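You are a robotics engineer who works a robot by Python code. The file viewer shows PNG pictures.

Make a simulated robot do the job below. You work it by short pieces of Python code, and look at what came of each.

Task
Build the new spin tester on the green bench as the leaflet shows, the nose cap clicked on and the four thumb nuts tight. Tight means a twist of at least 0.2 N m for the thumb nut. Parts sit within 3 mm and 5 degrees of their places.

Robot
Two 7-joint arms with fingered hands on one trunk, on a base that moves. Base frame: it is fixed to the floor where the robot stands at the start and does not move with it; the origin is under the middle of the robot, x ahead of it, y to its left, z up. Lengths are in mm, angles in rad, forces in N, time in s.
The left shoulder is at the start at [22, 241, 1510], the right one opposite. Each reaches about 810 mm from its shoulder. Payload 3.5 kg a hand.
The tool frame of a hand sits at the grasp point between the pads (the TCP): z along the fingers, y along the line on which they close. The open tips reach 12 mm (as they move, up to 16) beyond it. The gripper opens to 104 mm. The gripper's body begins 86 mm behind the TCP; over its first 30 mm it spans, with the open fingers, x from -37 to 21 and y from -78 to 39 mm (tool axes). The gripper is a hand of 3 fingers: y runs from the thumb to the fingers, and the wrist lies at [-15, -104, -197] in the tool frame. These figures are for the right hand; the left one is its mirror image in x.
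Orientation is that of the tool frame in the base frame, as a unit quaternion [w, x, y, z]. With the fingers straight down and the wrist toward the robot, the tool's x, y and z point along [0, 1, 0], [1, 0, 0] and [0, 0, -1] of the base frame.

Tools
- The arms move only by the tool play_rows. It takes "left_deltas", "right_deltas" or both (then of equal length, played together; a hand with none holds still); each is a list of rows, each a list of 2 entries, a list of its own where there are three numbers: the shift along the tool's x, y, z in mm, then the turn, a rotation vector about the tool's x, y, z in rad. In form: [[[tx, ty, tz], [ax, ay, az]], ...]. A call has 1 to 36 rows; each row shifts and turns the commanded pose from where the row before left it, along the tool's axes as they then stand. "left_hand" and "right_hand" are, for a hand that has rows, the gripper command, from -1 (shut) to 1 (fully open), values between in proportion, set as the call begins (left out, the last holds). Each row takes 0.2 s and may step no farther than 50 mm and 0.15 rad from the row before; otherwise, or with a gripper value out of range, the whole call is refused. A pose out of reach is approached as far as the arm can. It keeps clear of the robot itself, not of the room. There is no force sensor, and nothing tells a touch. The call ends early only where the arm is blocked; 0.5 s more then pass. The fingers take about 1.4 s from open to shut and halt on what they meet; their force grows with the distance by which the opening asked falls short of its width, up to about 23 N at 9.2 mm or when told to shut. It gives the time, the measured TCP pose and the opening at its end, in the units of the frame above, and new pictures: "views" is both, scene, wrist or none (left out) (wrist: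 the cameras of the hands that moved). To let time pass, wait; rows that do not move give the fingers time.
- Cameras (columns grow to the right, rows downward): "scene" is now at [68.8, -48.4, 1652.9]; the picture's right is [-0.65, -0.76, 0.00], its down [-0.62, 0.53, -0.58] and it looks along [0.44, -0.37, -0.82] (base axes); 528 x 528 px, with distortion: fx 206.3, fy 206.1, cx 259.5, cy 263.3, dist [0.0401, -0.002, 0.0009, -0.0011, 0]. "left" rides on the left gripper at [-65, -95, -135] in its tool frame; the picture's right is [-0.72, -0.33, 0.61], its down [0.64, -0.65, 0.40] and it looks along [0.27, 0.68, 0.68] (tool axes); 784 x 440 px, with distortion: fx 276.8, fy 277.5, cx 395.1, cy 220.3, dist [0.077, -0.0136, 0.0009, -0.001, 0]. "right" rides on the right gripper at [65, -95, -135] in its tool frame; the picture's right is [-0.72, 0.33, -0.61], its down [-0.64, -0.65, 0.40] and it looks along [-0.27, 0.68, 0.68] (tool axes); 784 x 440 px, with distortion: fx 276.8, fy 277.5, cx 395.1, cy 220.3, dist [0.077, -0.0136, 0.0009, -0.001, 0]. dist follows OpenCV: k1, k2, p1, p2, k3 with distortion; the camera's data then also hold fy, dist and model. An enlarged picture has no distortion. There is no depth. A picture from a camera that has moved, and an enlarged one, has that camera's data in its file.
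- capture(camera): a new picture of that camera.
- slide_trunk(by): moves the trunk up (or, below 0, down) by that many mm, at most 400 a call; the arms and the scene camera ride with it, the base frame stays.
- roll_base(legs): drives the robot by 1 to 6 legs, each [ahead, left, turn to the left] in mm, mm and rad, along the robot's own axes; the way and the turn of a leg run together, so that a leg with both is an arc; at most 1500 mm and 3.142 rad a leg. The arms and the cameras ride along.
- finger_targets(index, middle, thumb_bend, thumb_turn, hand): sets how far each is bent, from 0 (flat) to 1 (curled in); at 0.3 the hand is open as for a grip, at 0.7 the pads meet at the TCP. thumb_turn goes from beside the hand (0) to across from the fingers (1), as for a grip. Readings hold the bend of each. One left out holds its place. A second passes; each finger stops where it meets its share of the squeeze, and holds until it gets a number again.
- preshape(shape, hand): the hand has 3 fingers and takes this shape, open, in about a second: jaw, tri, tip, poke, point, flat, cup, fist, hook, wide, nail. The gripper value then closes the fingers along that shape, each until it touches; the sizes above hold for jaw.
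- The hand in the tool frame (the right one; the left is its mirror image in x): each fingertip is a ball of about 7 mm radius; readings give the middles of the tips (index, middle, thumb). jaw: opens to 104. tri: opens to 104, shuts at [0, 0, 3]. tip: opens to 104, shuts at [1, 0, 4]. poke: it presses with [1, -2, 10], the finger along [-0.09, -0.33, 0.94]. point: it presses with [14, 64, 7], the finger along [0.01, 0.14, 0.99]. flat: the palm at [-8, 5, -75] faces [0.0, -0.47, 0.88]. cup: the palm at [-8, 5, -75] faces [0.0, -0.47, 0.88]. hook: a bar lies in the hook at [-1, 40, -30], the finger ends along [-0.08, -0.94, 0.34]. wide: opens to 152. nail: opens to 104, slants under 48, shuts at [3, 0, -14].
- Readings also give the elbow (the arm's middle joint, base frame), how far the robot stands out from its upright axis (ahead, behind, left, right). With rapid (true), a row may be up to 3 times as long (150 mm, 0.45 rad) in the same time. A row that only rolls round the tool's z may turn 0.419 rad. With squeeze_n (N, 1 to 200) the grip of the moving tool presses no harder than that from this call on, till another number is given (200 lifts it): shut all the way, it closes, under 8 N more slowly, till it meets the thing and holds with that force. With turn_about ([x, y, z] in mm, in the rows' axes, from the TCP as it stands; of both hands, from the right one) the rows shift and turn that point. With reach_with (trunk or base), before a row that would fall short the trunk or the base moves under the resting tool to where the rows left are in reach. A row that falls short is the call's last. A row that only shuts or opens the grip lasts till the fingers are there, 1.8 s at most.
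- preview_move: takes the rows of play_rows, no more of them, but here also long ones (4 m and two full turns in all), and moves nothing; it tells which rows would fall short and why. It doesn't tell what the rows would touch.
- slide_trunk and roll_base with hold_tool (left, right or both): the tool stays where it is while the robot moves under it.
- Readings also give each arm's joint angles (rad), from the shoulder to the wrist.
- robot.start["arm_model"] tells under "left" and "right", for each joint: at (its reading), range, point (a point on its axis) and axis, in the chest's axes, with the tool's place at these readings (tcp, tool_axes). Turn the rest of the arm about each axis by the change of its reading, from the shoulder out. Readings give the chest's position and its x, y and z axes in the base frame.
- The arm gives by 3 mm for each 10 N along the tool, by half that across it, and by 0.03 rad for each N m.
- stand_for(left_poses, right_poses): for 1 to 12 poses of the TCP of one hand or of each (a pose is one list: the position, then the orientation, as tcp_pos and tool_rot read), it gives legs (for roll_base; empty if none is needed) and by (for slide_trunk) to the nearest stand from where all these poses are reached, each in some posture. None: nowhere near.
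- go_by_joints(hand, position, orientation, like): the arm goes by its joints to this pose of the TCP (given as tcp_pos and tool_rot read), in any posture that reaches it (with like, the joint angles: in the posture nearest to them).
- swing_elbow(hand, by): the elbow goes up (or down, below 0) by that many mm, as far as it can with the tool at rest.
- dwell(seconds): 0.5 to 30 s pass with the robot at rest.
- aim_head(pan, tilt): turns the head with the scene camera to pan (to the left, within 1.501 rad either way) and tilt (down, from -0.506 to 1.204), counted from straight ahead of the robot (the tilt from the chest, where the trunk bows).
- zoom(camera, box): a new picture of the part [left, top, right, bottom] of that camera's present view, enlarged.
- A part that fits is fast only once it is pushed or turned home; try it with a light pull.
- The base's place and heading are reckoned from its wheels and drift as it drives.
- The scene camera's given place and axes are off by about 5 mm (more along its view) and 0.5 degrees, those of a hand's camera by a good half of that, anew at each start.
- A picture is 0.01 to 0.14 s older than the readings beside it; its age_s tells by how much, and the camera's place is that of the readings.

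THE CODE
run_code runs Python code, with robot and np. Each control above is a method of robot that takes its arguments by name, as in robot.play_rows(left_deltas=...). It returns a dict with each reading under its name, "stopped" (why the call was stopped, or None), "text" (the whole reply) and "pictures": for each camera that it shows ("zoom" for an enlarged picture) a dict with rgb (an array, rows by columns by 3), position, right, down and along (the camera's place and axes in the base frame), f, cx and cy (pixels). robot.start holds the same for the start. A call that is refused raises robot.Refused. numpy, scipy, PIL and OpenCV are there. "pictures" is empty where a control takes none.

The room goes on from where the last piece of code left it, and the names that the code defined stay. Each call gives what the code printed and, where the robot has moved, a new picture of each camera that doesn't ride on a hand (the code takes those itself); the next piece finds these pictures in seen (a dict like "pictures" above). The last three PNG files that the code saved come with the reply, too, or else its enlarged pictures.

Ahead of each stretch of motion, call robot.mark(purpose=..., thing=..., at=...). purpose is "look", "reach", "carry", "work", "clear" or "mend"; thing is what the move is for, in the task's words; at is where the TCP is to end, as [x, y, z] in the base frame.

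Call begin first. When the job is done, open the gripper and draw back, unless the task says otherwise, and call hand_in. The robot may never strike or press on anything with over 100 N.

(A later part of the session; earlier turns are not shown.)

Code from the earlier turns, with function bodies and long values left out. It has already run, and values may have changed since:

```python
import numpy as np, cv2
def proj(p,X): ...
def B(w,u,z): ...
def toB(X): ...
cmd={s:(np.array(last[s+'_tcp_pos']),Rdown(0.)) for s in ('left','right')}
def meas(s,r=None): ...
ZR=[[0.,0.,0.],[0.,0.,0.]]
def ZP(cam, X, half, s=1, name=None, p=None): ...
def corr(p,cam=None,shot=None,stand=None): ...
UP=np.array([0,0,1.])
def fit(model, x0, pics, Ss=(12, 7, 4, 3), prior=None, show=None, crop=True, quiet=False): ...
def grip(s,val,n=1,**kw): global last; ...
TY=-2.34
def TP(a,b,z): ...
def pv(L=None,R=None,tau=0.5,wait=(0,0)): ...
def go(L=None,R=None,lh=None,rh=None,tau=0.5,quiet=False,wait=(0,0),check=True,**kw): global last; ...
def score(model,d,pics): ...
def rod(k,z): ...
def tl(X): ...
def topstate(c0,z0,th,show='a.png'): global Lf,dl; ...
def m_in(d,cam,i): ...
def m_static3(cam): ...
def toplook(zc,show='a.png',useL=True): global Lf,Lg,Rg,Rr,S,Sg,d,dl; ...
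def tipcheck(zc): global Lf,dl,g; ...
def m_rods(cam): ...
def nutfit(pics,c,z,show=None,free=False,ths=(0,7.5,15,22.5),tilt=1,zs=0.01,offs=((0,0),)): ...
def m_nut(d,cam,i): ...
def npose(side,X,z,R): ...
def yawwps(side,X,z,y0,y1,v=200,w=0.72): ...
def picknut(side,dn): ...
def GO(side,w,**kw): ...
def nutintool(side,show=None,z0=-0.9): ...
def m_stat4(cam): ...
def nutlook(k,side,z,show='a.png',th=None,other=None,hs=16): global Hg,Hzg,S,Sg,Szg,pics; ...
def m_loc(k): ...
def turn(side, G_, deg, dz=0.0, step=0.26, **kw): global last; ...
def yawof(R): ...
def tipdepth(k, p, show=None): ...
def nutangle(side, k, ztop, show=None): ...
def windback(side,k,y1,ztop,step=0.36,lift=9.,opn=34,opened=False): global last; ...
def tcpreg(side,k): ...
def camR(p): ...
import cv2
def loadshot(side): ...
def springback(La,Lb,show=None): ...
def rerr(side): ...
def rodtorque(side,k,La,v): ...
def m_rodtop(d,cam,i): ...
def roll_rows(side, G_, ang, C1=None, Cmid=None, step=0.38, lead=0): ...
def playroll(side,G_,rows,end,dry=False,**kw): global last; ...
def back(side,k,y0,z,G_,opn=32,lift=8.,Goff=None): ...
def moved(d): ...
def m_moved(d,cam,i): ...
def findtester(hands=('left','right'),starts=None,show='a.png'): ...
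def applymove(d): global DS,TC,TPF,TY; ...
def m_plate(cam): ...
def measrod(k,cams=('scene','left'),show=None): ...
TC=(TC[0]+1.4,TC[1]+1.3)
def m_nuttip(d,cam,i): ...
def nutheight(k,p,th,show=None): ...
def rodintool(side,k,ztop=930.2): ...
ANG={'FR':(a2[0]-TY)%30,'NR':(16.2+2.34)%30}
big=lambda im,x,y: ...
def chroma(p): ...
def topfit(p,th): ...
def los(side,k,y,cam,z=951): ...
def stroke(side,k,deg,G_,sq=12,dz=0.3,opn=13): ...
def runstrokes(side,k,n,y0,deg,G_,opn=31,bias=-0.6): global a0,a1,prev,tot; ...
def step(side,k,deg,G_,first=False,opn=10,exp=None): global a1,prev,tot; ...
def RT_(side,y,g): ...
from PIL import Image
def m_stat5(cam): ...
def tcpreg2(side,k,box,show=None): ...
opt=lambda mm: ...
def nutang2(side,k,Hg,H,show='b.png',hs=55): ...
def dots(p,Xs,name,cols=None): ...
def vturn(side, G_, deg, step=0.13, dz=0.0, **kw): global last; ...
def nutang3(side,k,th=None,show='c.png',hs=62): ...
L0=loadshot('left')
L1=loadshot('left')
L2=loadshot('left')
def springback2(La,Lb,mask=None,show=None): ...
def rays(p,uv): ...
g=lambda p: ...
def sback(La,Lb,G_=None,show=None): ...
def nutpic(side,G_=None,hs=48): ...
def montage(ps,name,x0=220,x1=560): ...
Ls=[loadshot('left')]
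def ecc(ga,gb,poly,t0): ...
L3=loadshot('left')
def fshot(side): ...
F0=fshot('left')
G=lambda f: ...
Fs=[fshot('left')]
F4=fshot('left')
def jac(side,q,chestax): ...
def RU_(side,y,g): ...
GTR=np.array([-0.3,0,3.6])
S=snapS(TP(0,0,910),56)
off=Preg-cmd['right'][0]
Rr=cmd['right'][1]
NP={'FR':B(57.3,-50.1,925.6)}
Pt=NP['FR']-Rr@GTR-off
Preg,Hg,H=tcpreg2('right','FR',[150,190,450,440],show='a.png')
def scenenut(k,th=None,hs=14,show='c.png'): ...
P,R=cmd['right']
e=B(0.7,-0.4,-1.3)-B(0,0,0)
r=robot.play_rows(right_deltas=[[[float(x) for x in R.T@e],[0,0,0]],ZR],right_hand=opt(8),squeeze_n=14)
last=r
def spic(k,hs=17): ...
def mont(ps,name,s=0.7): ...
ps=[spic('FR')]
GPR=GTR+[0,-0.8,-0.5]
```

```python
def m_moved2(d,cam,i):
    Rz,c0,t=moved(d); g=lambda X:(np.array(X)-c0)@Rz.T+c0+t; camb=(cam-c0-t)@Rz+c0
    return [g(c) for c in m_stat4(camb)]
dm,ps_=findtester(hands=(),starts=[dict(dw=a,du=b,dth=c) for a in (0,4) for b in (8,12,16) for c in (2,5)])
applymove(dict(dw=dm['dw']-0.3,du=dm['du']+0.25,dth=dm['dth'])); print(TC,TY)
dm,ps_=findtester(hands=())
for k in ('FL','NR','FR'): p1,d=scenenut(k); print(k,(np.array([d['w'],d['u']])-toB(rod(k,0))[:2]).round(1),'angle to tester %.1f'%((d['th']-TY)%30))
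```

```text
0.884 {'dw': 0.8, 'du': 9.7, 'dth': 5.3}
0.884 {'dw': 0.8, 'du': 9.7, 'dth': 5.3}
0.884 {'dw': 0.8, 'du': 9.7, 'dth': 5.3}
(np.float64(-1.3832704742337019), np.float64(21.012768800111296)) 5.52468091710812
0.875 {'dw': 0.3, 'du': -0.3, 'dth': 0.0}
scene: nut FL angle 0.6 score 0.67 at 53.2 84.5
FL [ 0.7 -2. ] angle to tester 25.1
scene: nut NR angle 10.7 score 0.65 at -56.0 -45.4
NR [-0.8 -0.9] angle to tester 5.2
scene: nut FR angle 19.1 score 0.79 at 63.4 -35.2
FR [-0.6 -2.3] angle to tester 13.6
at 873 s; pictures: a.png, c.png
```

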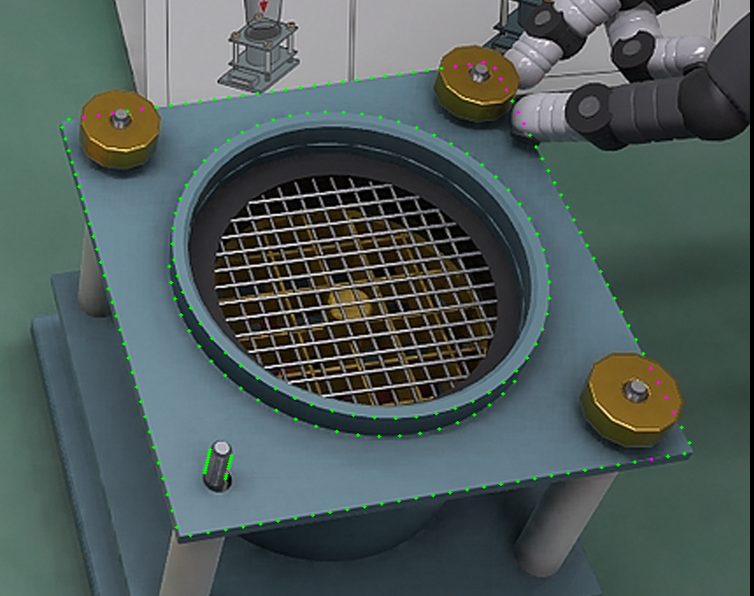

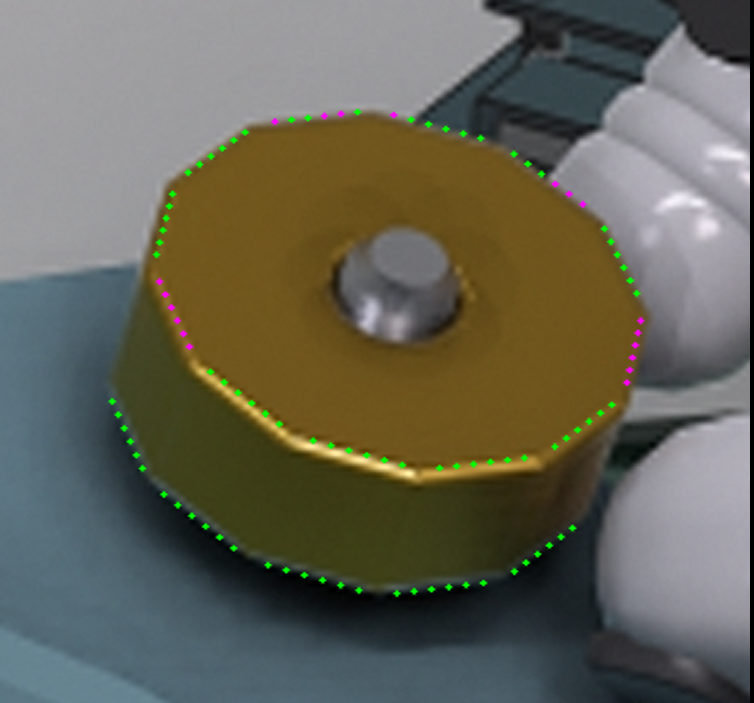

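```python
def fitnut_in(p,c,show=None,big=False):
    res=[]; m=lambda d,cam,i:m_nut(dict(d,z=930.2,tw=0,tu=0),cam,i)[:-1]
    Ss=(30,20,12,7,4,3) if big else (8,5,3,2)
    for t in (0,6,12,18,24):
        for a_,b_ in ((0,0),(2,0),(-2,0),(0,2),(0,-2),(2,-2),(-2,-2)):
            d=fit(m,dict(w=c[0]+a_,u=c[1]+b_,th=t),[p],Ss=Ss,quiet=True); res.append((score(m,d,[p]),d))
    s_,d=max(res,key=lambda x:x[0])
    if show: fit(m,d,[p],Ss=(3,),quiet=True,show=show)
    return round(s_,2),round(d['w'],1),round(d['u'],1),round(d['th']%30,1)
old=dict(FL=(57.7,69.5),FR=(57.4,-50.5),NR=(-62.3,-50.))
for k in old: print('t=862',k,fitnut_in(corr(S),old[k]))
for k in old: print('now  ',k,fitnut_in(ps_[0],toB(rod(k,0))+[0,-1.5,0]))
vs=[(n,v['read']['clock'],v.get('cam'),v['rgb'].shape,round(v['f'])) for n,v in list(globals().items()) if isinstance(v,dict) and 'rgb' in v and 'read' in v]
print(sorted(vs,key=lambda x:x[1])[-40:])
```

```text
t=862 FL (np.float64(0.79), np.float64(58.9), np.float64(69.2), np.float64(11.6))
t=862 FR (np.float64(0.86), np.float64(57.8), np.float64(-51.0), np.float64(25.8))
t=862 NR (np.float64(0.8), np.float64(-62.1), np.float64(-49.9), np.float64(3.6))
now   FL (np.float64(0.83), np.float64(53.4), np.float64(84.6), np.float64(2.3))
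now   FR (np.float64(0.82), np.float64(63.6), np.float64(-35.2), np.float64(18.2))
now   NR (np.float64(0.76), np.float64(-55.9), np.float64(-45.4), np.float64(10.5))
[('g2', 354.0, 'right', (886, 1568, 3), 7250), ('Tz', 357.8, 'scene', (1056, 1056, 3), 3421), ('Tzg', 357.8, 'scene', (1056, 1056, 3), 3421), ('Nz', 357.8, 'scene', (1056, 1056, 3), 6792), ('Nzg', 357.8, 'scene', (1056, 1056, 3), 6792), ('Lz2', 368.0, 'left', (886, 1568, 3), 3189), ('Lzg', 407.5, 'left', (886, 1568, 3), 9294), ('Rz', 415.3, 'right', (886, 1568, 3), 9294), ('Rg', 415.3, 'right', (886, 1568, 3), 1131), ('Lg', 415.3, 'left', (886, 1568, 3), 2459), ('Rzg', 415.3, 'right', (886, 1568, 3), 9294), ('Lz', 426.7, 'left', (886, 1568, 3), 7460), ('Hz', 435.3, 'right', (886, 1568, 3), 4841), ('Sz', 440.3, 'scene', (1056, 1056, 3), 6792), ('Hc', 509.2, 'right', (886, 1568, 3), 1124), ('Hl', 525.7, 'right', (886, 1568, 3), 1126), ('Hu', 527.1, 'right', (886, 1568, 3), 1126), ('Sw', 651.8, 'scene', (1056, 1056, 3), 1954), ('Zg', 651.8, 'left', (886, 1568, 3), 8914), ('Zs', 651.8, 'scene', (1056, 1056, 3), 6792), ('Zold', 651.8, 'left', (886, 1568, 3), 8914), ('S0', 670.6, 'scene', (1056, 1056, 3), 1954), ('Wd', 680.3, 'left', (886, 1568, 3), 1843), ('Wg', 680.3, 'left', (886, 1568, 3), 1843), ('Znew', 680.3, 'left', (886, 1568, 3), 8914), ('pH', 687.7, 'left', (886, 1568, 3), 3646), ('p_', 690.0, 'left', (886, 1568, 3), 3632), ('Hzg', 695.7, 'left', (886, 1568, 3), 2192), ('N1', 798.3, 'left', (443, 784, 3), 1758), ('pa', 804.6, 'left', (886, 1568, 3), 1301), ('pb', 804.6, 'scene', (1056, 1056, 3), 1372), ('pFL', 812.3, 'left', (886, 1568, 3), 5441), ('pFR', 812.3, 'left', (886, 1568, 3), 5493), ('pFL2', 831.1, 'left', (886, 1568, 3), 5441), ('q2', 831.1, 'left', (443, 784, 3), 4647), ('S', 862.4, 'scene',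 (1056, 1056, 3), 1954), ('Sg', 862.4, 'scene', (1056, 1056, 3), 1954), ('Szg', 862.4, 'scene', (1056, 1056, 3), 4194), ('p0', 863.8, 'scene', (1056, 1056, 3), 6792), ('p1', 873.5, 'scene', (1056, 1056, 3), 6792)]
at 873 s; pictures: none, as the robot has not moved
```

```python
ser=[('L0',L0),('L1',L1),('L2',L2)]+[('Ls%d'%i,L) for i,L in enumerate(Ls)]+[('L3',L3),('F0',F0)]+[('Fs%d'%i,L) for i,L in enumerate(Fs)]+[('F4',F4)]
ims=[]
for n,L in ser:
    p=corr(L['p']); X=B(57.4,-50.3,927); uv=proj(p,X)[0]; C=np.array(p['position'])
    # virtual camera looking at the nut, upright
    z=X-C; dist=np.linalg.norm(z); z/=dist; x=np.cross(z,UP); x/=np.linalg.norm(x); y=np.cross(z,x); f=dist*8
    U,V=np.meshgrid(np.arange(290)-145,np.arange(200)-100); pts=C+z*dist+(U[...,None]*x+V[...,None]*y)/8.
    m=proj(p,pts.reshape(-1,3)).reshape(200,290,2).astype(np.float32); im=cv2.remap(p['rgb'],m[...,0],m[...,1],cv2.INTER_CUBIC)
    im=np.clip((im/255.)**0.7*255,0,255).astype(np.uint8); az=np.degrees(np.arctan2(*(toB(C)-toB(X))[[1,0]]))
    cv2.putText(im,'%s az %.1f'%(n,az%360),(4,16),0,0.55,(255,255,0),2); ims.append(im)
Image.fromarray(np.vstack([np.hstack(ims[i:i+5]) for i in (0,5,10)])).save('a.png')
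```

```text
at 873 s; pictures: a.png
```

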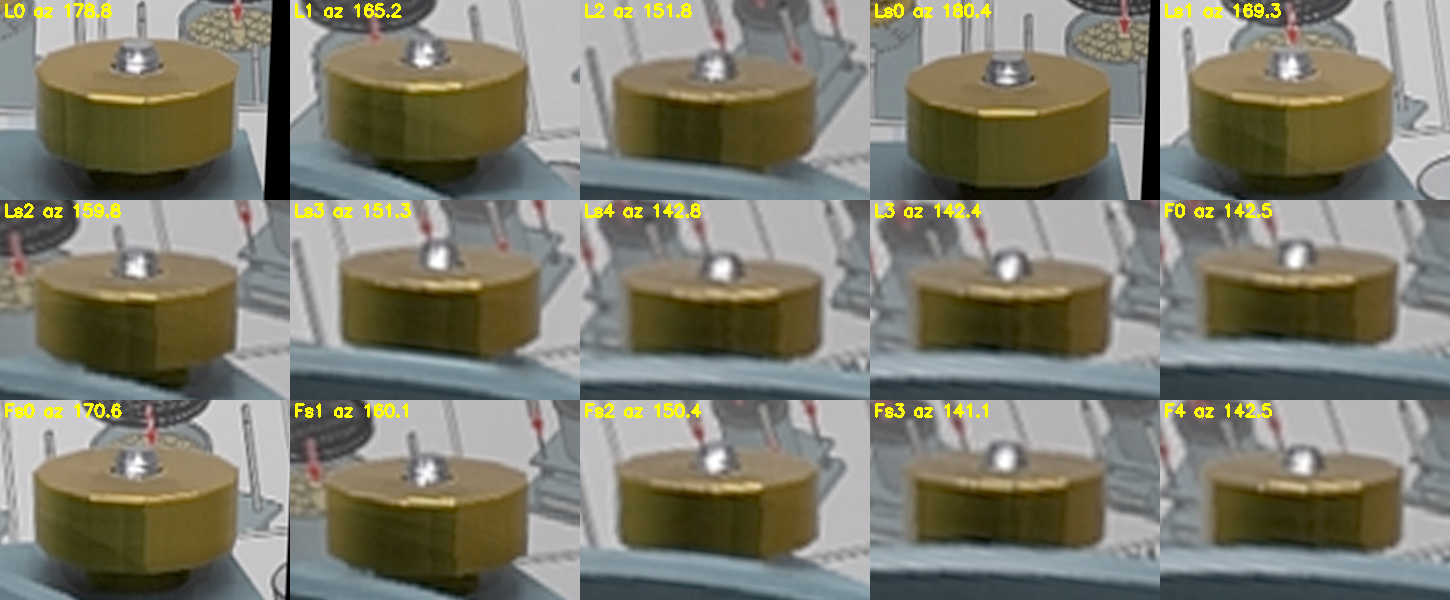

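```python
NP['FR']=B(63.4,-34.9,925.3); off=np.array(B(-0.2,-0.2,0.6)-B(0,0,0))
def ptarget(side,k,yaw,g=50,deep=1.2,off=np.zeros(3)):
    R=RU_(side,yaw,g); h=R[:,2]*[1,1,0]; h/=np.linalg.norm(h); return NP[k]+h*deep-R@GTR-off,R
for y in (38,34,30,26):
    Pt,Rt=ptarget('right','FR',y,off=off); print(y,end=' '); ok=pv(None,[(Pt,Rt,40,0.7)],0.3)
    if ok: break
P,R=cmd['right']; print(y,toB(P),toB(Pt))
robot.mark(purpose='mend',thing='far-right thumb nut',at=[float(x) for x in Pt])
go(None,[(Pt,Rt,30,0.6)],rh=opt(42),tau=0.3,wait=(0,0.4))
Preg,Hg,H=tcpreg2('right','FR',[150,190,450,440],show='a.png')
print('pinch centre off',(toB(Preg+meas('right')[1]@GTR)-toB(NP['FR'])).round(1))
p1,d=scenenut('FR'); ZP('scene',rod('FR',930),24,1,'b.png');
```

```text
38 8 rows: ['every row is in reach']
38 [ 57.3 -53.5 927.6] [ 64.4 -35.8 927.2]
Traceback (most recent call last):
  File "code396", line 9, in <module>
    go(None,[(Pt,Rt,30,0.6)],rh=opt(42),tau=0.3,wait=(0,0.4))
    ~~^^^^^^^^^^^^^^^^^^^^^^^^^^^^^^^^^^^^^^^^^^^^^^^^^^^^^^^
  File "code39", line 17, in go
    if check and not pv(L,R,tau,wait): raise RuntimeError('not in reach; nothing moved')
                     ~~^^^^^^^^^^^^^^
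  File "code39", line 11, in pv
    rows,ends,n=mkrows(L,R,tau,wait)
                ~~~~~~^^^^^^^^^^^^^^
  File "code39", line 6, in mkrows
    tr=[cmd[s]]*k+(traj(*cmd[s],w,tau) if len(w) else [cmd[s]]); rows[s]=torows(*cmd[s],tr); ends[s]=tr
       ~~~~~~~~^~
TypeError: can't multiply sequence by non-int of type 'float'
at 873 s; pictures: scene
```

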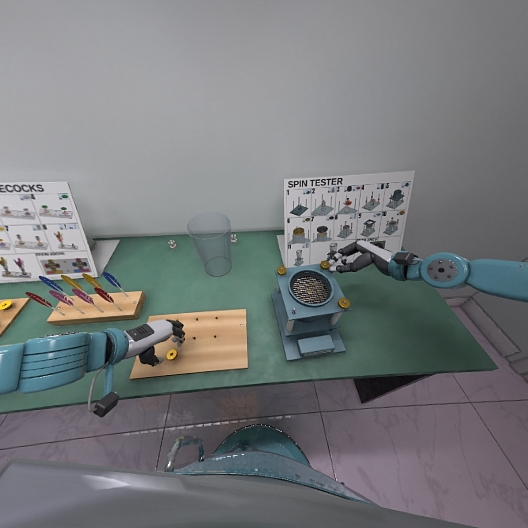

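```python
go(None,[(Pt,Rt,30,0.6)],rh=opt(42),tau=0.3,wait=(0,2))
Preg,Hg,H=tcpreg2('right','FR',[150,190,450,440],show='a.png')
print('pinch centre off',(toB(Preg+meas('right')[1]@GTR)-toB(NP['FR'])).round(1))
p1,d=scenenut('FR'); pz=corr(ZP('scene',rod('FR',930),24,1,'b.png'))
```

```text
11 rows: ['every row is in reach']
right P [ 535.5 -740.3  928.1] B [ 62.5 -34.2 928.1] err [-1.4  2.   0.9] rot mrad [4.4 3.1 5. ] w 42.8 q [1.31, 0.5, -1.36, 0.78, 2.39, -1.28, -0.56]
t 876.7 stopped None [] chest [147.8, -406.2, 1213.1]
{'x': (0.01, 0.17), 'y': (-1.8, 0.07), 'z': (1.3, 0.14), 'a': (-1.24, 0.6), 'b': (-1.95, 0.65), 'c': (-2.42, 0.52)} inl 206 / 296
TCP cmd [ 64.4 -35.8 927.2] meas [ 62.5 -34.2 928.1] by the plate [ 63.6 -36.1 929.4] rod [ 64.  -32.9]
pinch centre off [-1.4  0.8  1.6]
scene: nut FR angle 19.6 score 0.77 at 63.5 -35.0
at 877 s; pictures: scene, a.png, c.png, b.png
```

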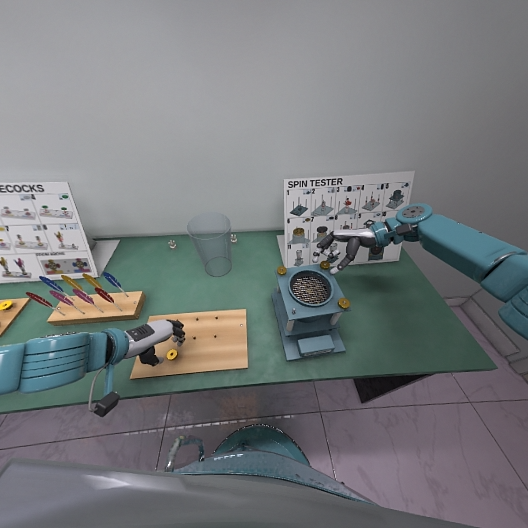

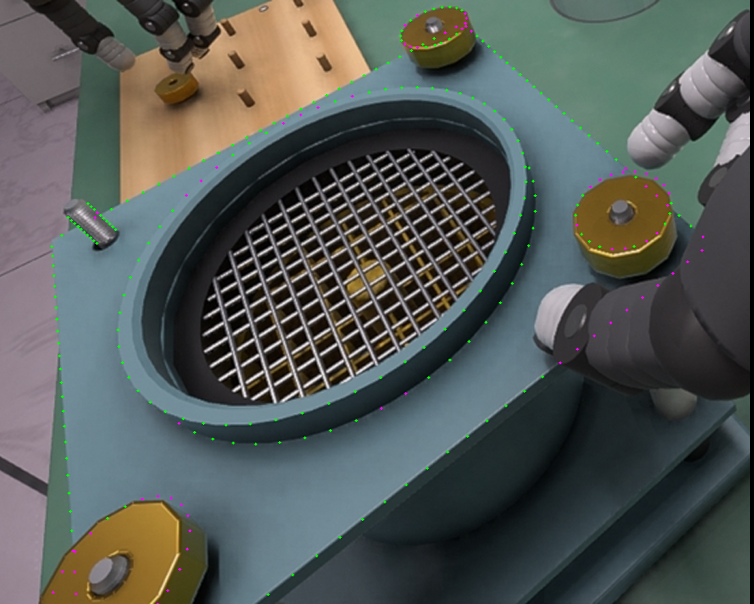

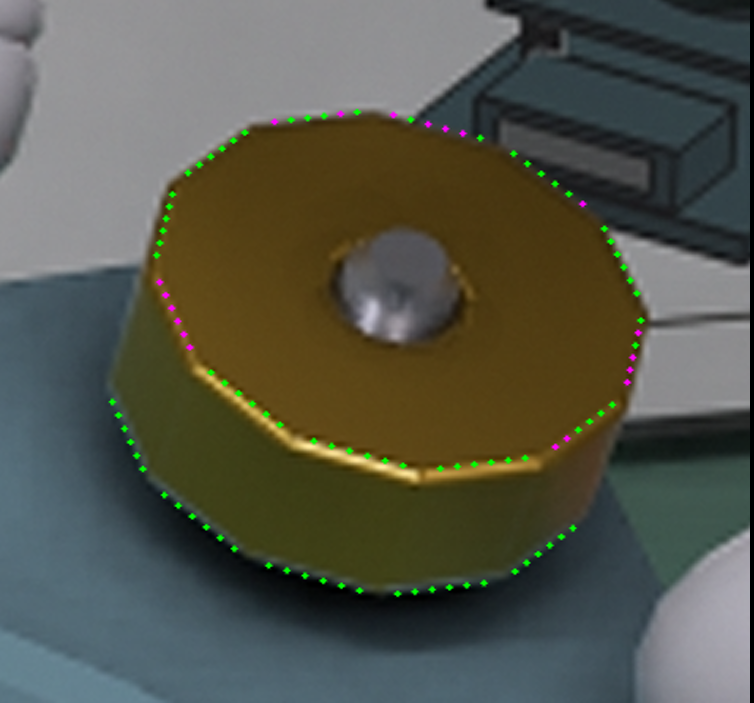

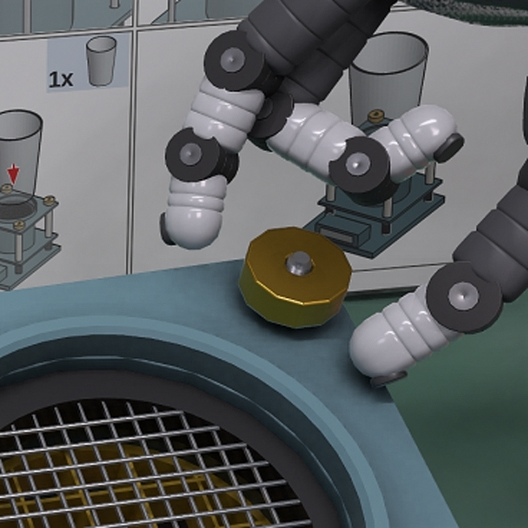

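```python
def tipnut(side,k,show=('a.png','b.png'),hs=(24,75)):
    # index tip relative to the nut's top centre, from the scene and the hand camera
    Pm_,Rm_=meas(side); tip=Pm_+Rm_@np.array(last[side+'_fingertips'][0]); out=[]
    for cam,h_,sh in zip(('scene',side),hs,show):
        p=corr(ZP(cam,(tip+NP[k])/2,h_,2)); c=toB(NP[k])
        s_,w_,u_,th=fitnut_in(p,c,big=True); N=B(w_,u_,930.2); C=np.array(p['position'])
        def m(d,cam_,i):
            X=tip+np.array([d['x'],d['y'],d['z']]); v=(X-C)/np.linalg.norm(X-C); a=Rm_@np.array([0,-0.35,0.94]); a=a-v*(a@v); a/=np.linalg.norm(a); b=np.cross(v,a)
            t=np.radians(np.linspace(-85,85,36)); return [X+d['r']*(np.cos(t)[:,None]*a+np.sin(t)[:,None]*b)]
        res=[]
        for e in ([0,0,0],[2,0,0],[-2,0,0],[0,2,0],[0,-2,0],[0,0,2],[0,0,-2]):
            d=fit(m,dict(x=e[0],y=e[1],z=e[2],r=6.8),[p],Ss=(30,20,12,7,4,3),quiet=True,prior=dict(x=4,y=4,z=4,r=0.3)); res.append((score(m,d,[p]),d))
        s2,d=max(res,key=lambda x:x[0]); fit(m,d,[p],Ss=(3,),quiet=True,show=sh,prior=dict(x=4,y=4,z=4,r=0.3))
        X=tip+np.array([d['x'],d['y'],d['z']]); out.append((X-N,(X-C)/np.linalg.norm(X-C))); print(cam,'nut',s_,w_,u_,th,'ball',round(s2,2),round(d['r'],1))
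    A=sum(np.eye(3)-np.outer(v,v) for _,v in out); b=sum((np.eye(3)-np.outer(v,v))@x for x,v in out); rel=np.linalg.solve(A,b)
    pc=rel+Rm_@(GTR-np.array(last[side+'_fingertips'][0])); h=Rm_[:,2]*[1,1,0]; h/=np.linalg.norm(h)
    print('pinch centre from the nut top: along %.1f, across %.1f, height %.1f; miss'%(pc@h,pc@Rm_[:,1],pc[2]),[round(float(np.linalg.norm((np.eye(3)-np.outer(v,v))@(rel-x))),2) for x,v in out]); return pc
pc=tipnut('right','FR')
```

```text
scene nut 0.8 63.4 -35.1 19.4 ball 0.64 7.6
right nut 0.68 61.7 -33.0 18.6 ball 0.84 6.7
pinch centre from the nut top: along 2.4, across 0.5, height -6.3; miss [0.51, 0.51]
at 877 s; pictures: a.png, b.png
```

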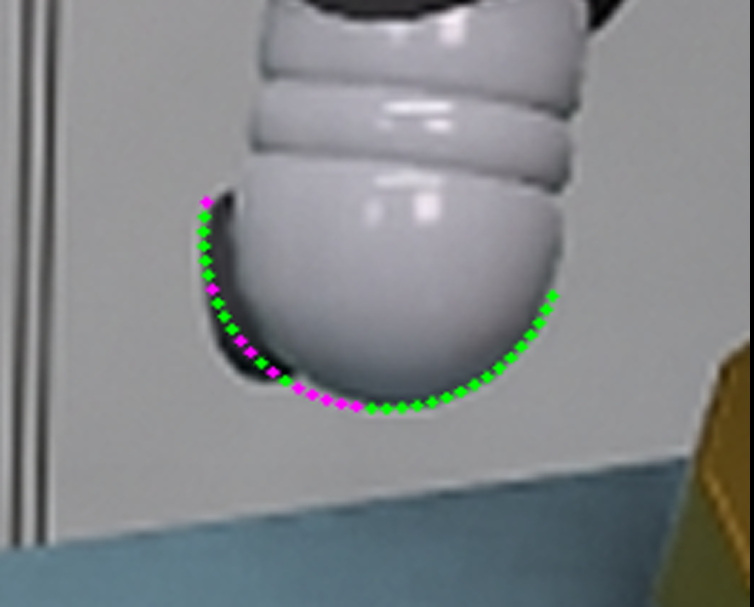

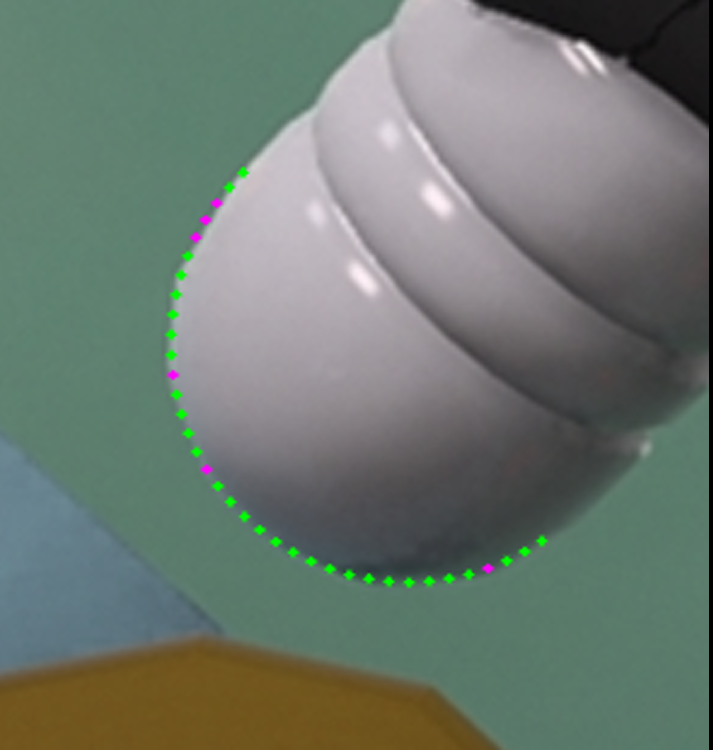

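```python
robot.mark(purpose='work',thing='far-right thumb nut',at=[float(x) for x in cmd['right'][0]])
P,R=cmd['right']; e=np.array([0,0,-0.8])
r=robot.play_rows(right_deltas=[[[float(x) for x in R.T@e],[0,0,0]],ZR,ZR],right_hand=opt(13),squeeze_n=11); last=r; cmd['right']=(P+e,R); rerr('right'); print(last['right_width'])
ps=[spic('FR')]; GPR=GTR+R.T@(-1.2*R[:,2]*[1,1,0]/np.linalg.norm(R[:2,2]))
for i in range(3):
    vturn('right',GPR,14,step=0.13); ps.append(spic('FR'))
    if abs(cmd['right'][1].T@(meas('right')[0]-cmd['right'][0])).max()>5 or last['right_width']<13: print('stop'); break
mont(ps,'a.png')
for p in ps: print(fitnut_in(corr(p),toB(NP['FR']),big=False))
```

```text
err tool [ 1.6 -2.  -2.1] rot [ 4.4 -3.4  2.2] tips [[0.7, 14.8, 3.1], [-7.6, -1.5, -53.9], [0.2, -15.1, 2.3]] [0.65, 0.97, 0.62, 1.0] t 878.3
19.7
err tool [ 2.4  0.4 -5.1] rot [-0.5 -0.8 -0.7] tips [[1.4, 12.1, 3.2], [-7.8, -1.6, -58.1], [-0.8, -14.7, 2.2]] [0.66, 1.0, 0.63, 1.0] t 879.9
stop
(np.float64(0.72), np.float64(63.5), np.float64(-34.9), np.float64(6.3))
(np.float64(0.62), np.float64(63.3), np.float64(-35.2), np.float64(23.0))
at 880 s; pictures: scene, a.png
```

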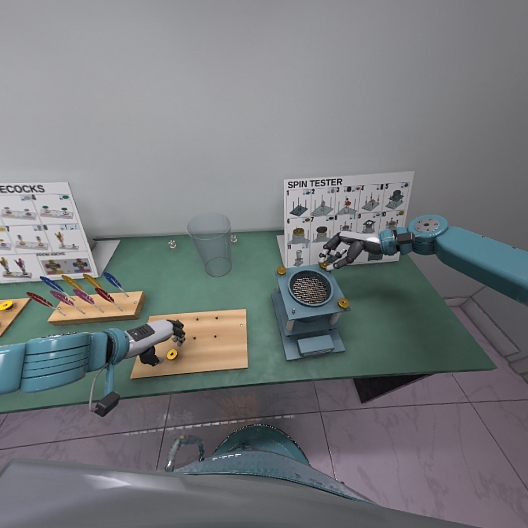

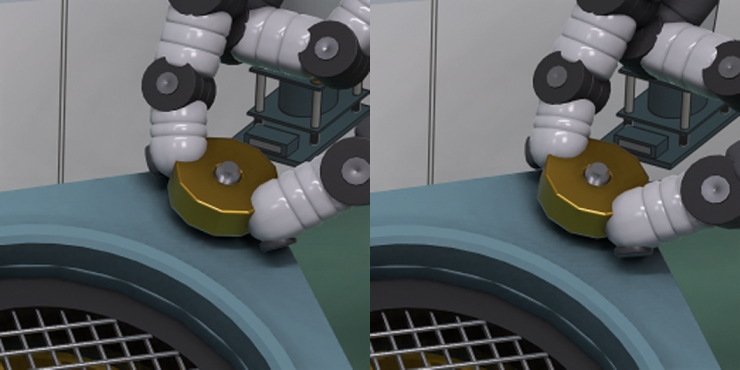

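```python
ZP('scene',rod('FR',928),20,2,'a.png'); ZP('right',rod('FR',928),80,1,'b.png'); print(last['right_width'],last['right_fingertips'],toB(meas('right')[0]),toB(cmd['right'][0]))
r=robot.capture(camera='left'); print(proj(r['pictures']['left'],rod('FR',928)))
```

```text
19.3 [[1.4, 12.1, 3.2], [-7.8, -1.6, -58.1], [-0.8, -14.7, 2.2]] [ 65.5 -37.9 931.6] [ 64.2 -35.9 926.4]
[[ 365.4 -152.5]]
at 880 s; pictures: a.png, b.png
```

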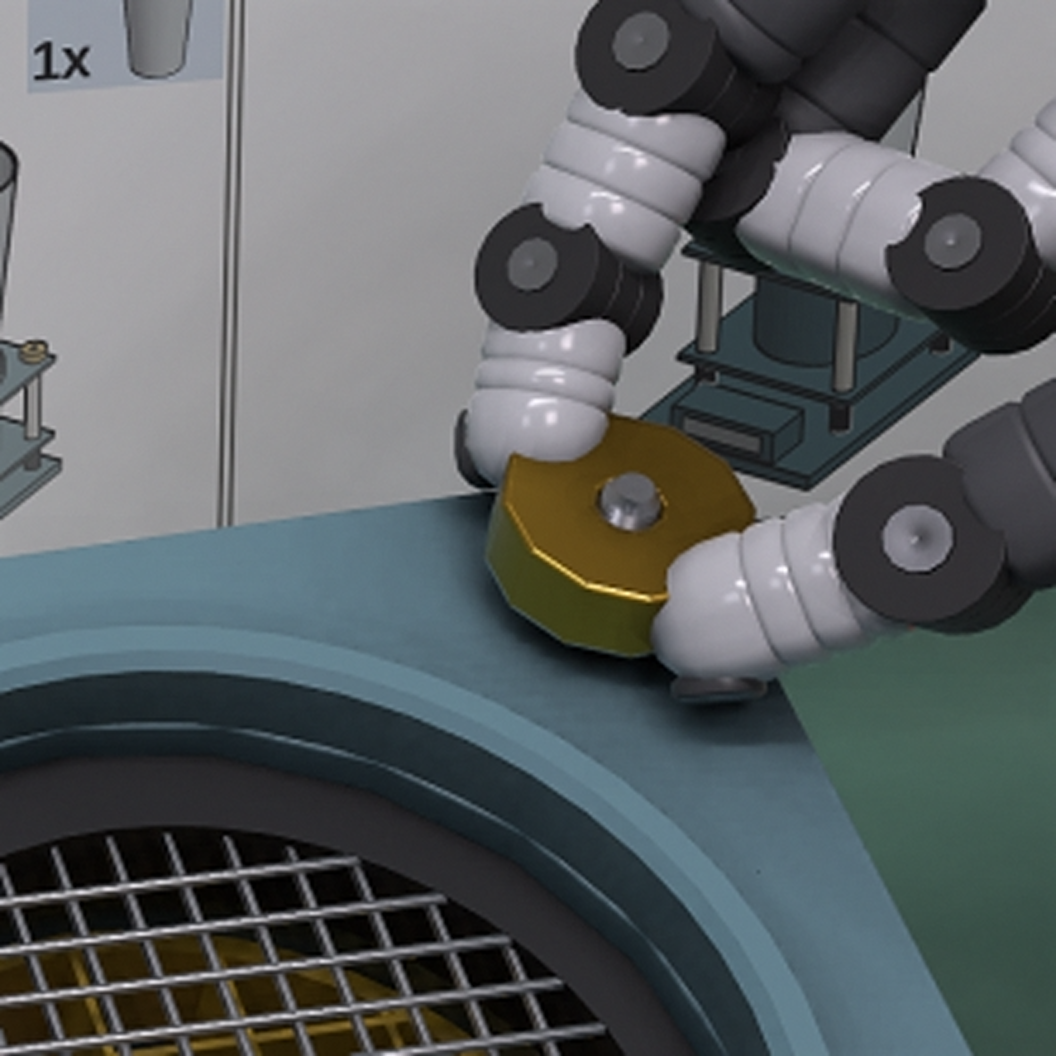

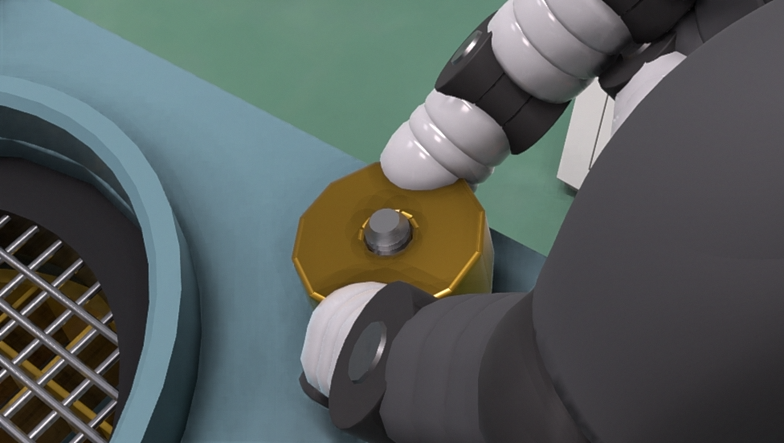

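```python
vturn('right',GPR,28,step=0.14,dz=1.0)
grip('right',opt(38),1); rerr('right')
def allnuts(ks=('FL','NR','FR'),refit=True):
    global ANG
    if refit:
        dm,ps_=findtester(hands=(),show=None); e=dict(dw=dm['dw']-0.3,du=dm['du']+0.25,dth=dm['dth']); applymove(e)
    ims=[]
    for k in ks:
        p=corr(ZP('scene',rod(k,927),14,2)); s_,w_,u_,th=fitnut_in(p,toB(rod(k,0))+NOFF[k],big=True); a=(th-TY)%30
        print(k,'score',s_,'at',w_,u_,'angle to tester %.1f, change %+.1f (mod 30)'%(a,(a-ANG[k]+15)%30-15)); ANG[k]=a
        if s_>0.5: NP[k]=B(w_,u_,925.3)
        ims.append(cv2.resize(p['rgb'],None,fx=0.35,fy=0.35,interpolation=cv2.INTER_AREA))
    Image.fromarray(np.hstack(ims)).save('c.png'); print('tester',np.round(TC,1),round(TY,1))
ANG=dict(FL=25.6,NR=5.1,FR=13.9,NL=0); NOFF=dict(FL=np.array([0.7,-2,0]),NR=np.array([-0.8,-0.9,0]),FR=np.array([-0.6,-2.2,0]),NL=np.array([0.5,-0.8,0]))
allnuts()
```

```text
err tool [ 1.5 -2.  -5.5] rot [-4.4 -3.2 -2.3] tips [[1.0, 14.4, 3.0], [-7.8, -1.6, -58.1], [-0.8, -14.7, 2.2]] [0.65, 1.0, 0.63, 1.0] t 881.3
right width 38.8 tips [[-0.3, 25.9, 3.1], [-8.7, -4.3, -46.9], [-0.1, -27.9, 2.4]] bend [0.55, 0.93, 0.55, 1.0] t 882.5 None
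err tool [ 0.5 -1.1 -3.1] rot [-5.2  2.8  2.1] tips [[-0.3, 25.9, 3.1], [-8.7, -4.3, -46.9], [-0.1, -27.9, 2.4]] [0.55, 0.93, 0.55, 1.0] t 882.5
0.864 {'dw': 0.4, 'du': -0.0, 'dth': -0.0}
FL score 0.68 at 53.2 84.7 angle to tester 26.2, change +0.6 (mod 30)
NR score 0.63 at -56.0 -45.1 angle to tester 6.8, change +1.7 (mod 30)
FR score 0.77 at 63.4 -34.8 angle to tester 20.9, change +7.0 (mod 30)
tester [-1.3 21.2] 5.5
at 883 s; pictures: scene, c.png
```

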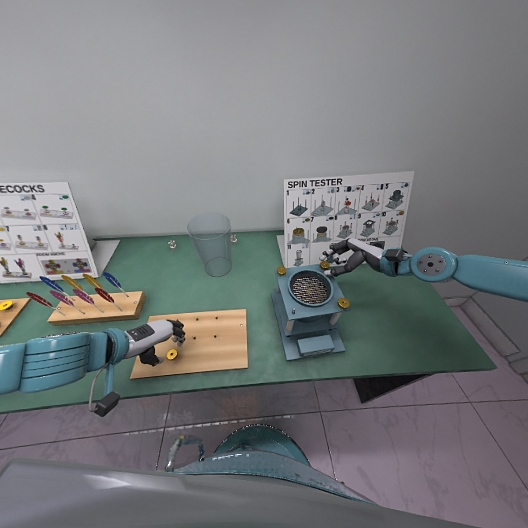

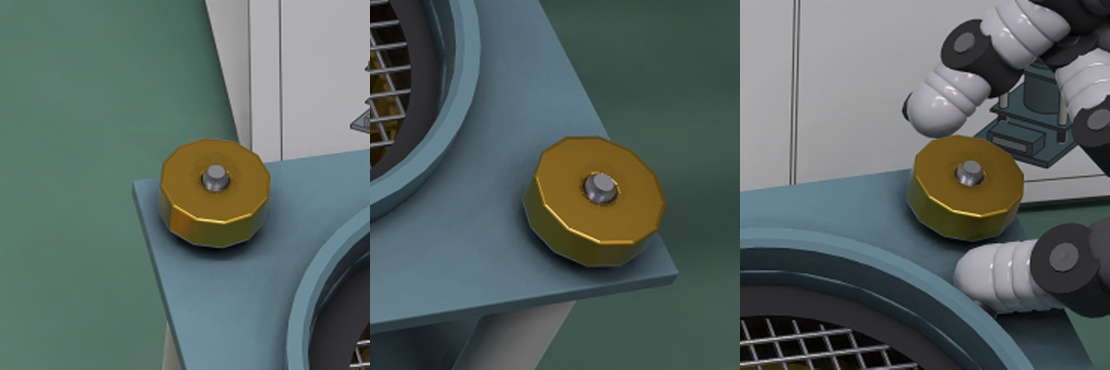

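```python
def fr_angle(k,p):
    s_,w_,u_,th=fitnut_in(corr(p),toB(NP[k]),big=False); return round((th-TY)%30,1),s_
vturn('right',GPR,-42,step=0.14,dz=-1.2)
grip('right',opt(17),2,squeeze_n=7); rerr('right'); ps=[spic('FR')]; print(fr_angle('FR',ps[-1]))
vturn('right',GPR,14,step=0.13); ps.append(spic('FR')); print(fr_angle('FR',ps[-1]))
mont(ps,'a.png')
```

```text
err tool [ 1.9 -0.8 -0.4] rot [0.7 5.6 4.9] tips [[-0.3, 25.9, 3.1], [-8.7, -4.3, -46.9], [2.8, -26.9, 3.0]] [0.55, 0.93, 0.55, 1.0] t 884.4
right width 23.2 tips [[1.0, 14.6, 2.9], [-8.1, -2.8, -53.8], [0.0, -16.1, 0.6]] bend [0.65, 0.98, 0.6, 1.0] t 885.8 None
err tool [ 1.  -1.6 -2.1] rot [0.9 1.2 4.8] tips [[1.0, 14.6, 2.9], [-8.1, -2.8, -53.8], [0.0, -16.1, 0.6]] [0.65, 0.98, 0.6, 1.0] t 885.8
(np.float64(14.0), np.float64(0.67))
err tool [-0.2 -1.4 -2.1] rot [1.4 0.  1.2] tips [[1.0, 14.6, 2.9], [-8.9, -1.9, -58.3], [1.4, -15.8, 2.3]] [0.65, 1.0, 0.61, 1.0] t 890.4
(np.float64(28.4), np.float64(0.7))
at 890 s; pictures: scene, a.png
```

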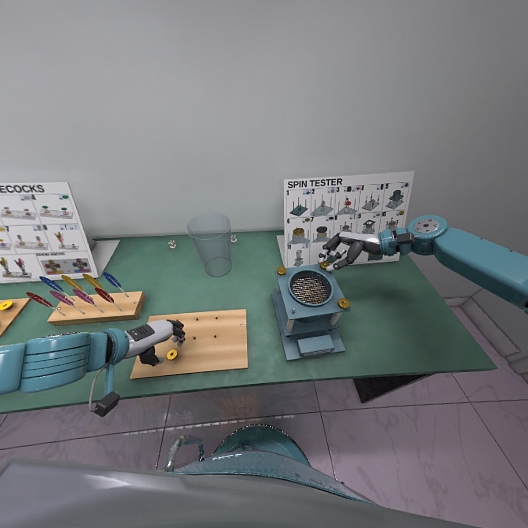

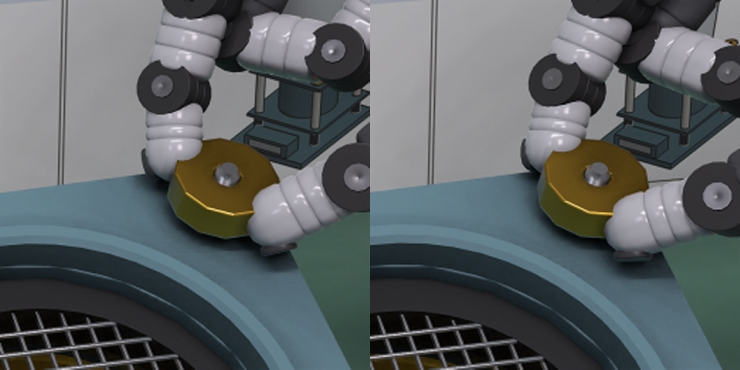

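```python
def avgzoom(cam,X,hs,n=4):
    p=robot.capture(camera=cam)['pictures'][cam]; qs=[ZP(cam,X,hs,1,p=p) for i in range(n)]
    q=dict(qs[0]); q['f32']=np.mean([x['rgb'].astype(np.float32) for x in qs],0); print('pic-to-pic sd %.2f'%np.std(qs[0]['rgb'].astype(float)-qs[1]['rgb'])); return q
def enh(q,name,s1=1.2,s2=14,k=14):
    g=q['f32'].mean(2); e=(cv2.GaussianBlur(g,(0,0),s1)-cv2.GaussianBlur(g,(0,0),s2)); Image.fromarray(cv2.resize(np.clip(128+k*e,0,255).astype(np.uint8),None,fx=1.8,fy=1.8)).save(name)
q=avgzoom('right',rod('FR',930),42); enh(q,'a.png')
q=avgzoom('right',rod('NR',930),60); enh(q,'b.png')
```

```text
pic-to-pic sd 1.22
pic-to-pic sd 5.32
at 890 s; pictures: a.png, b.png
```

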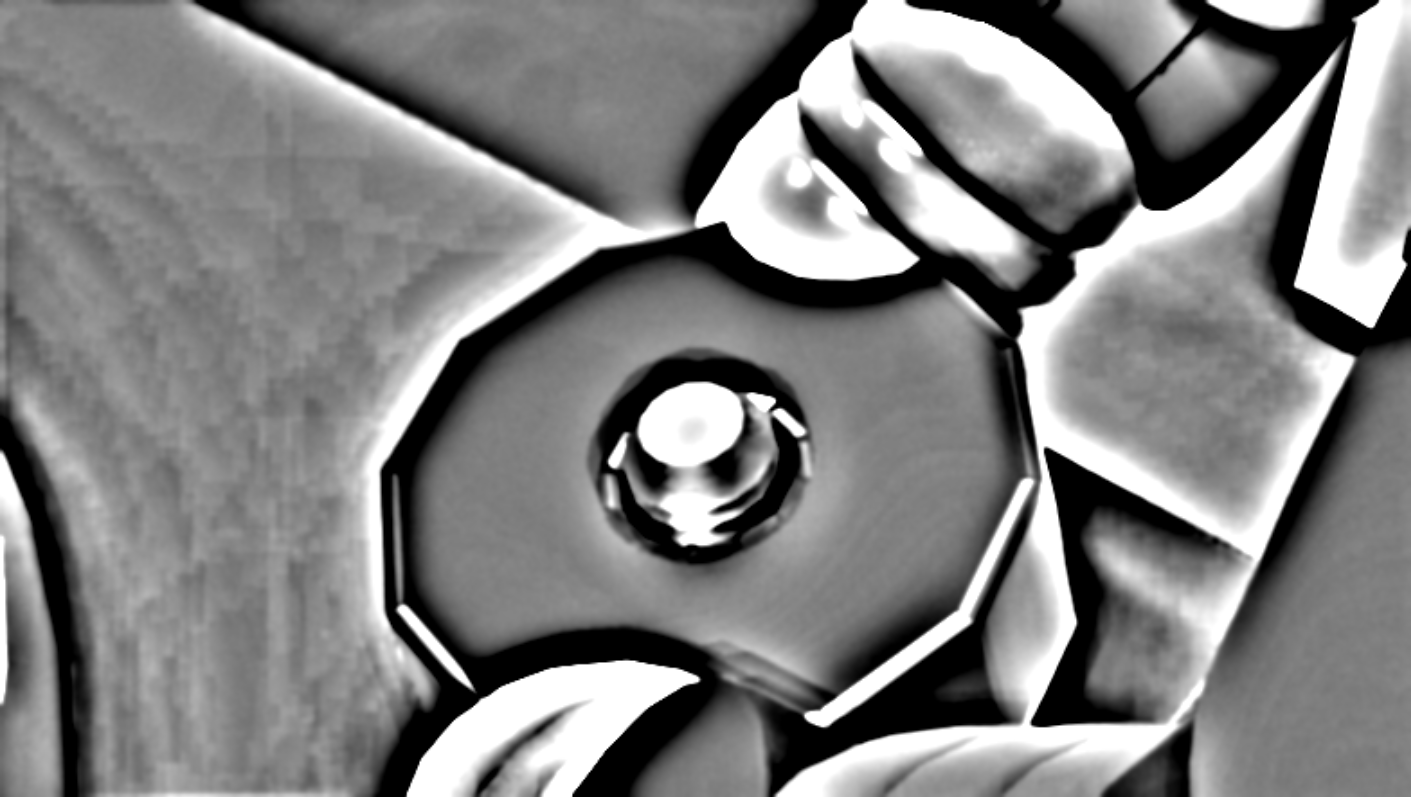

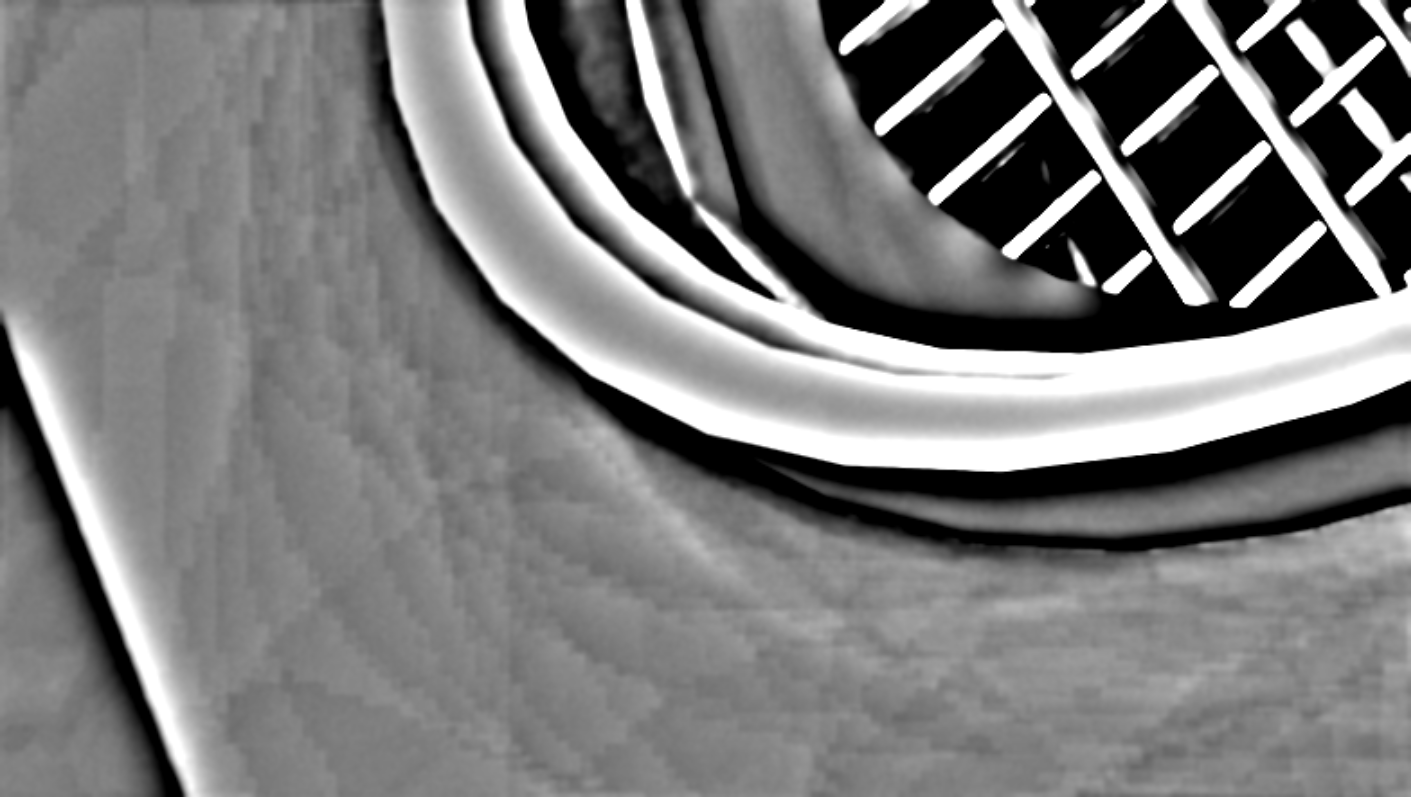

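```python
s0=ZP('scene',rod('FR',928),12,1); P,R=cmd['right']; e=np.array([0,0,5.])
r=robot.play_rows(right_deltas=[[[float(x) for x in R.T@e/2],[0,0,0]]]*2); last=r; cmd['right']=(P+e,R); rerr('right')
s1=ZP('scene',rod('FR',928),12,1); Image.fromarray(np.hstack([s0['rgb'],s1['rgb']])).save('a.png'); print(toB(meas('right')[0]),toB(cmd['right'][0]))
```

```text
err tool [-0.7 -1.5  2.7] rot [1.1 4.  6.1] tips [[1.0, 12.7, 2.8], [-8.9, -1.9, -58.3], [-0.3, -15.1, 2.3]] [0.66, 1.0, 0.62, 1.0] t 891.2
[ 62.1 -35.1 929.4] [ 64.2 -35.9 931.6]
at 891 s; pictures: scene, a.png
```

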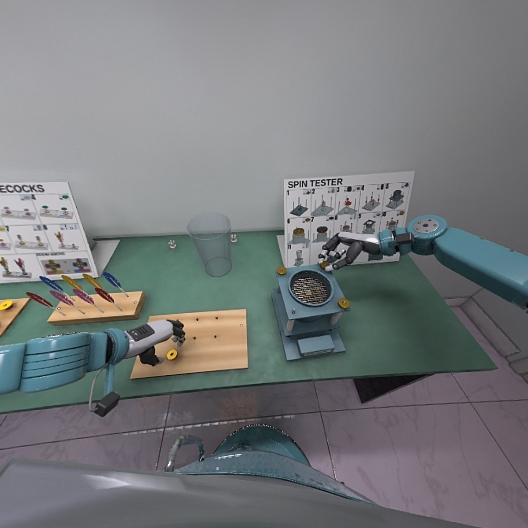

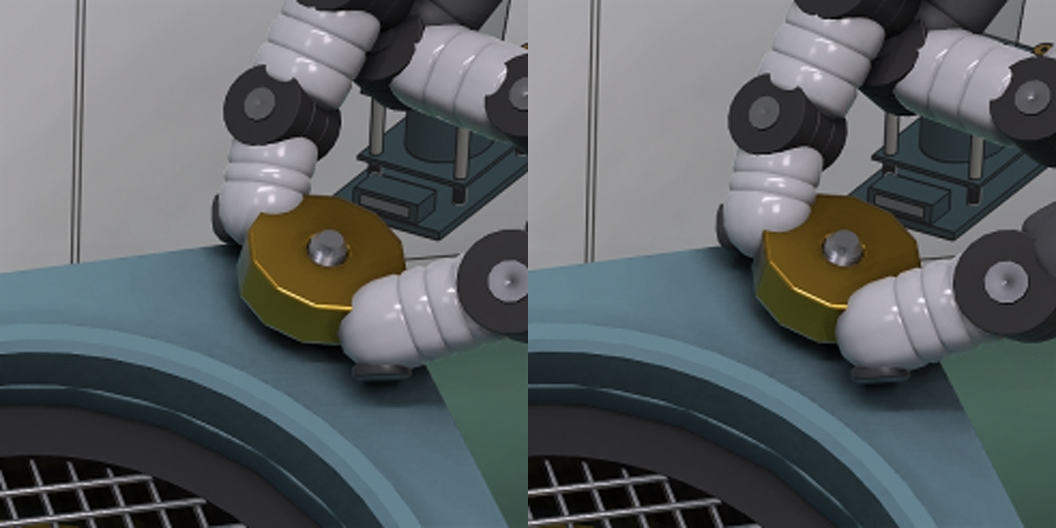

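```python
ps=[spic('FR')]; print(fr_angle('FR',ps[-1]))
for dz in (2.5,0.5):
    vturn('right',GPR,14,step=0.13,dz=dz); ps.append(spic('FR'))
grip('right',opt(38),1); ps.append(spic('FR'))
print([fr_angle('FR',p) for p in ps]); mont(ps,'a.png'); allnuts()
```

```text
(np.float64(29.4), np.float64(0.68))
err tool [ 0.8 -0.6  1.6] rot [ 0.1 -1.7  1.2] tips [[1.0, 12.7, 2.8], [-8.9, -1.9, -58.3], [-0.3, -15.1, 2.3]] [0.65, 1.0, 0.63, 1.0] t 892.2
err tool [ 1.1 -1.4  1.1] rot [ 0.8 -2.7  4.4] tips [[1.0, 14.6, 4.6], [-7.9, -2.8, -52.8], [0.5, -16.5, 3.2]] [0.64, 0.97, 0.63, 1.0] t 894.3
right width 39.5 tips [[0.2, 26.0, 4.3], [-9.0, -3.0, -47.7], [-0.1, -27.4, 1.6]] bend [0.55, 0.93, 0.54, 1.0] t 897.4 None
[(np.float64(29.4), np.float64(0.68)), (np.float64(9.1), np.float64(0.6)), (np.float64(28.0), np.float64(0.6)), (np.float64(27.0), np.float64(0.76))]
0.813 {'dw': 1.2, 'du': -0.4, 'dth': -0.7}
FL score 0.73 at 53.5 84.7 angle to tester 3.9, change +7.7 (mod 30)
NR score 0.66 at -55.8 -45.2 angle to tester 11.5, change +4.7 (mod 30)
FR score 0.72 at 63.5 -34.8 angle to tester 28.2, change +7.3 (mod 30)
tester [-0.5 21.1] 4.8
at 897 s; pictures: scene, a.png, c.png
```

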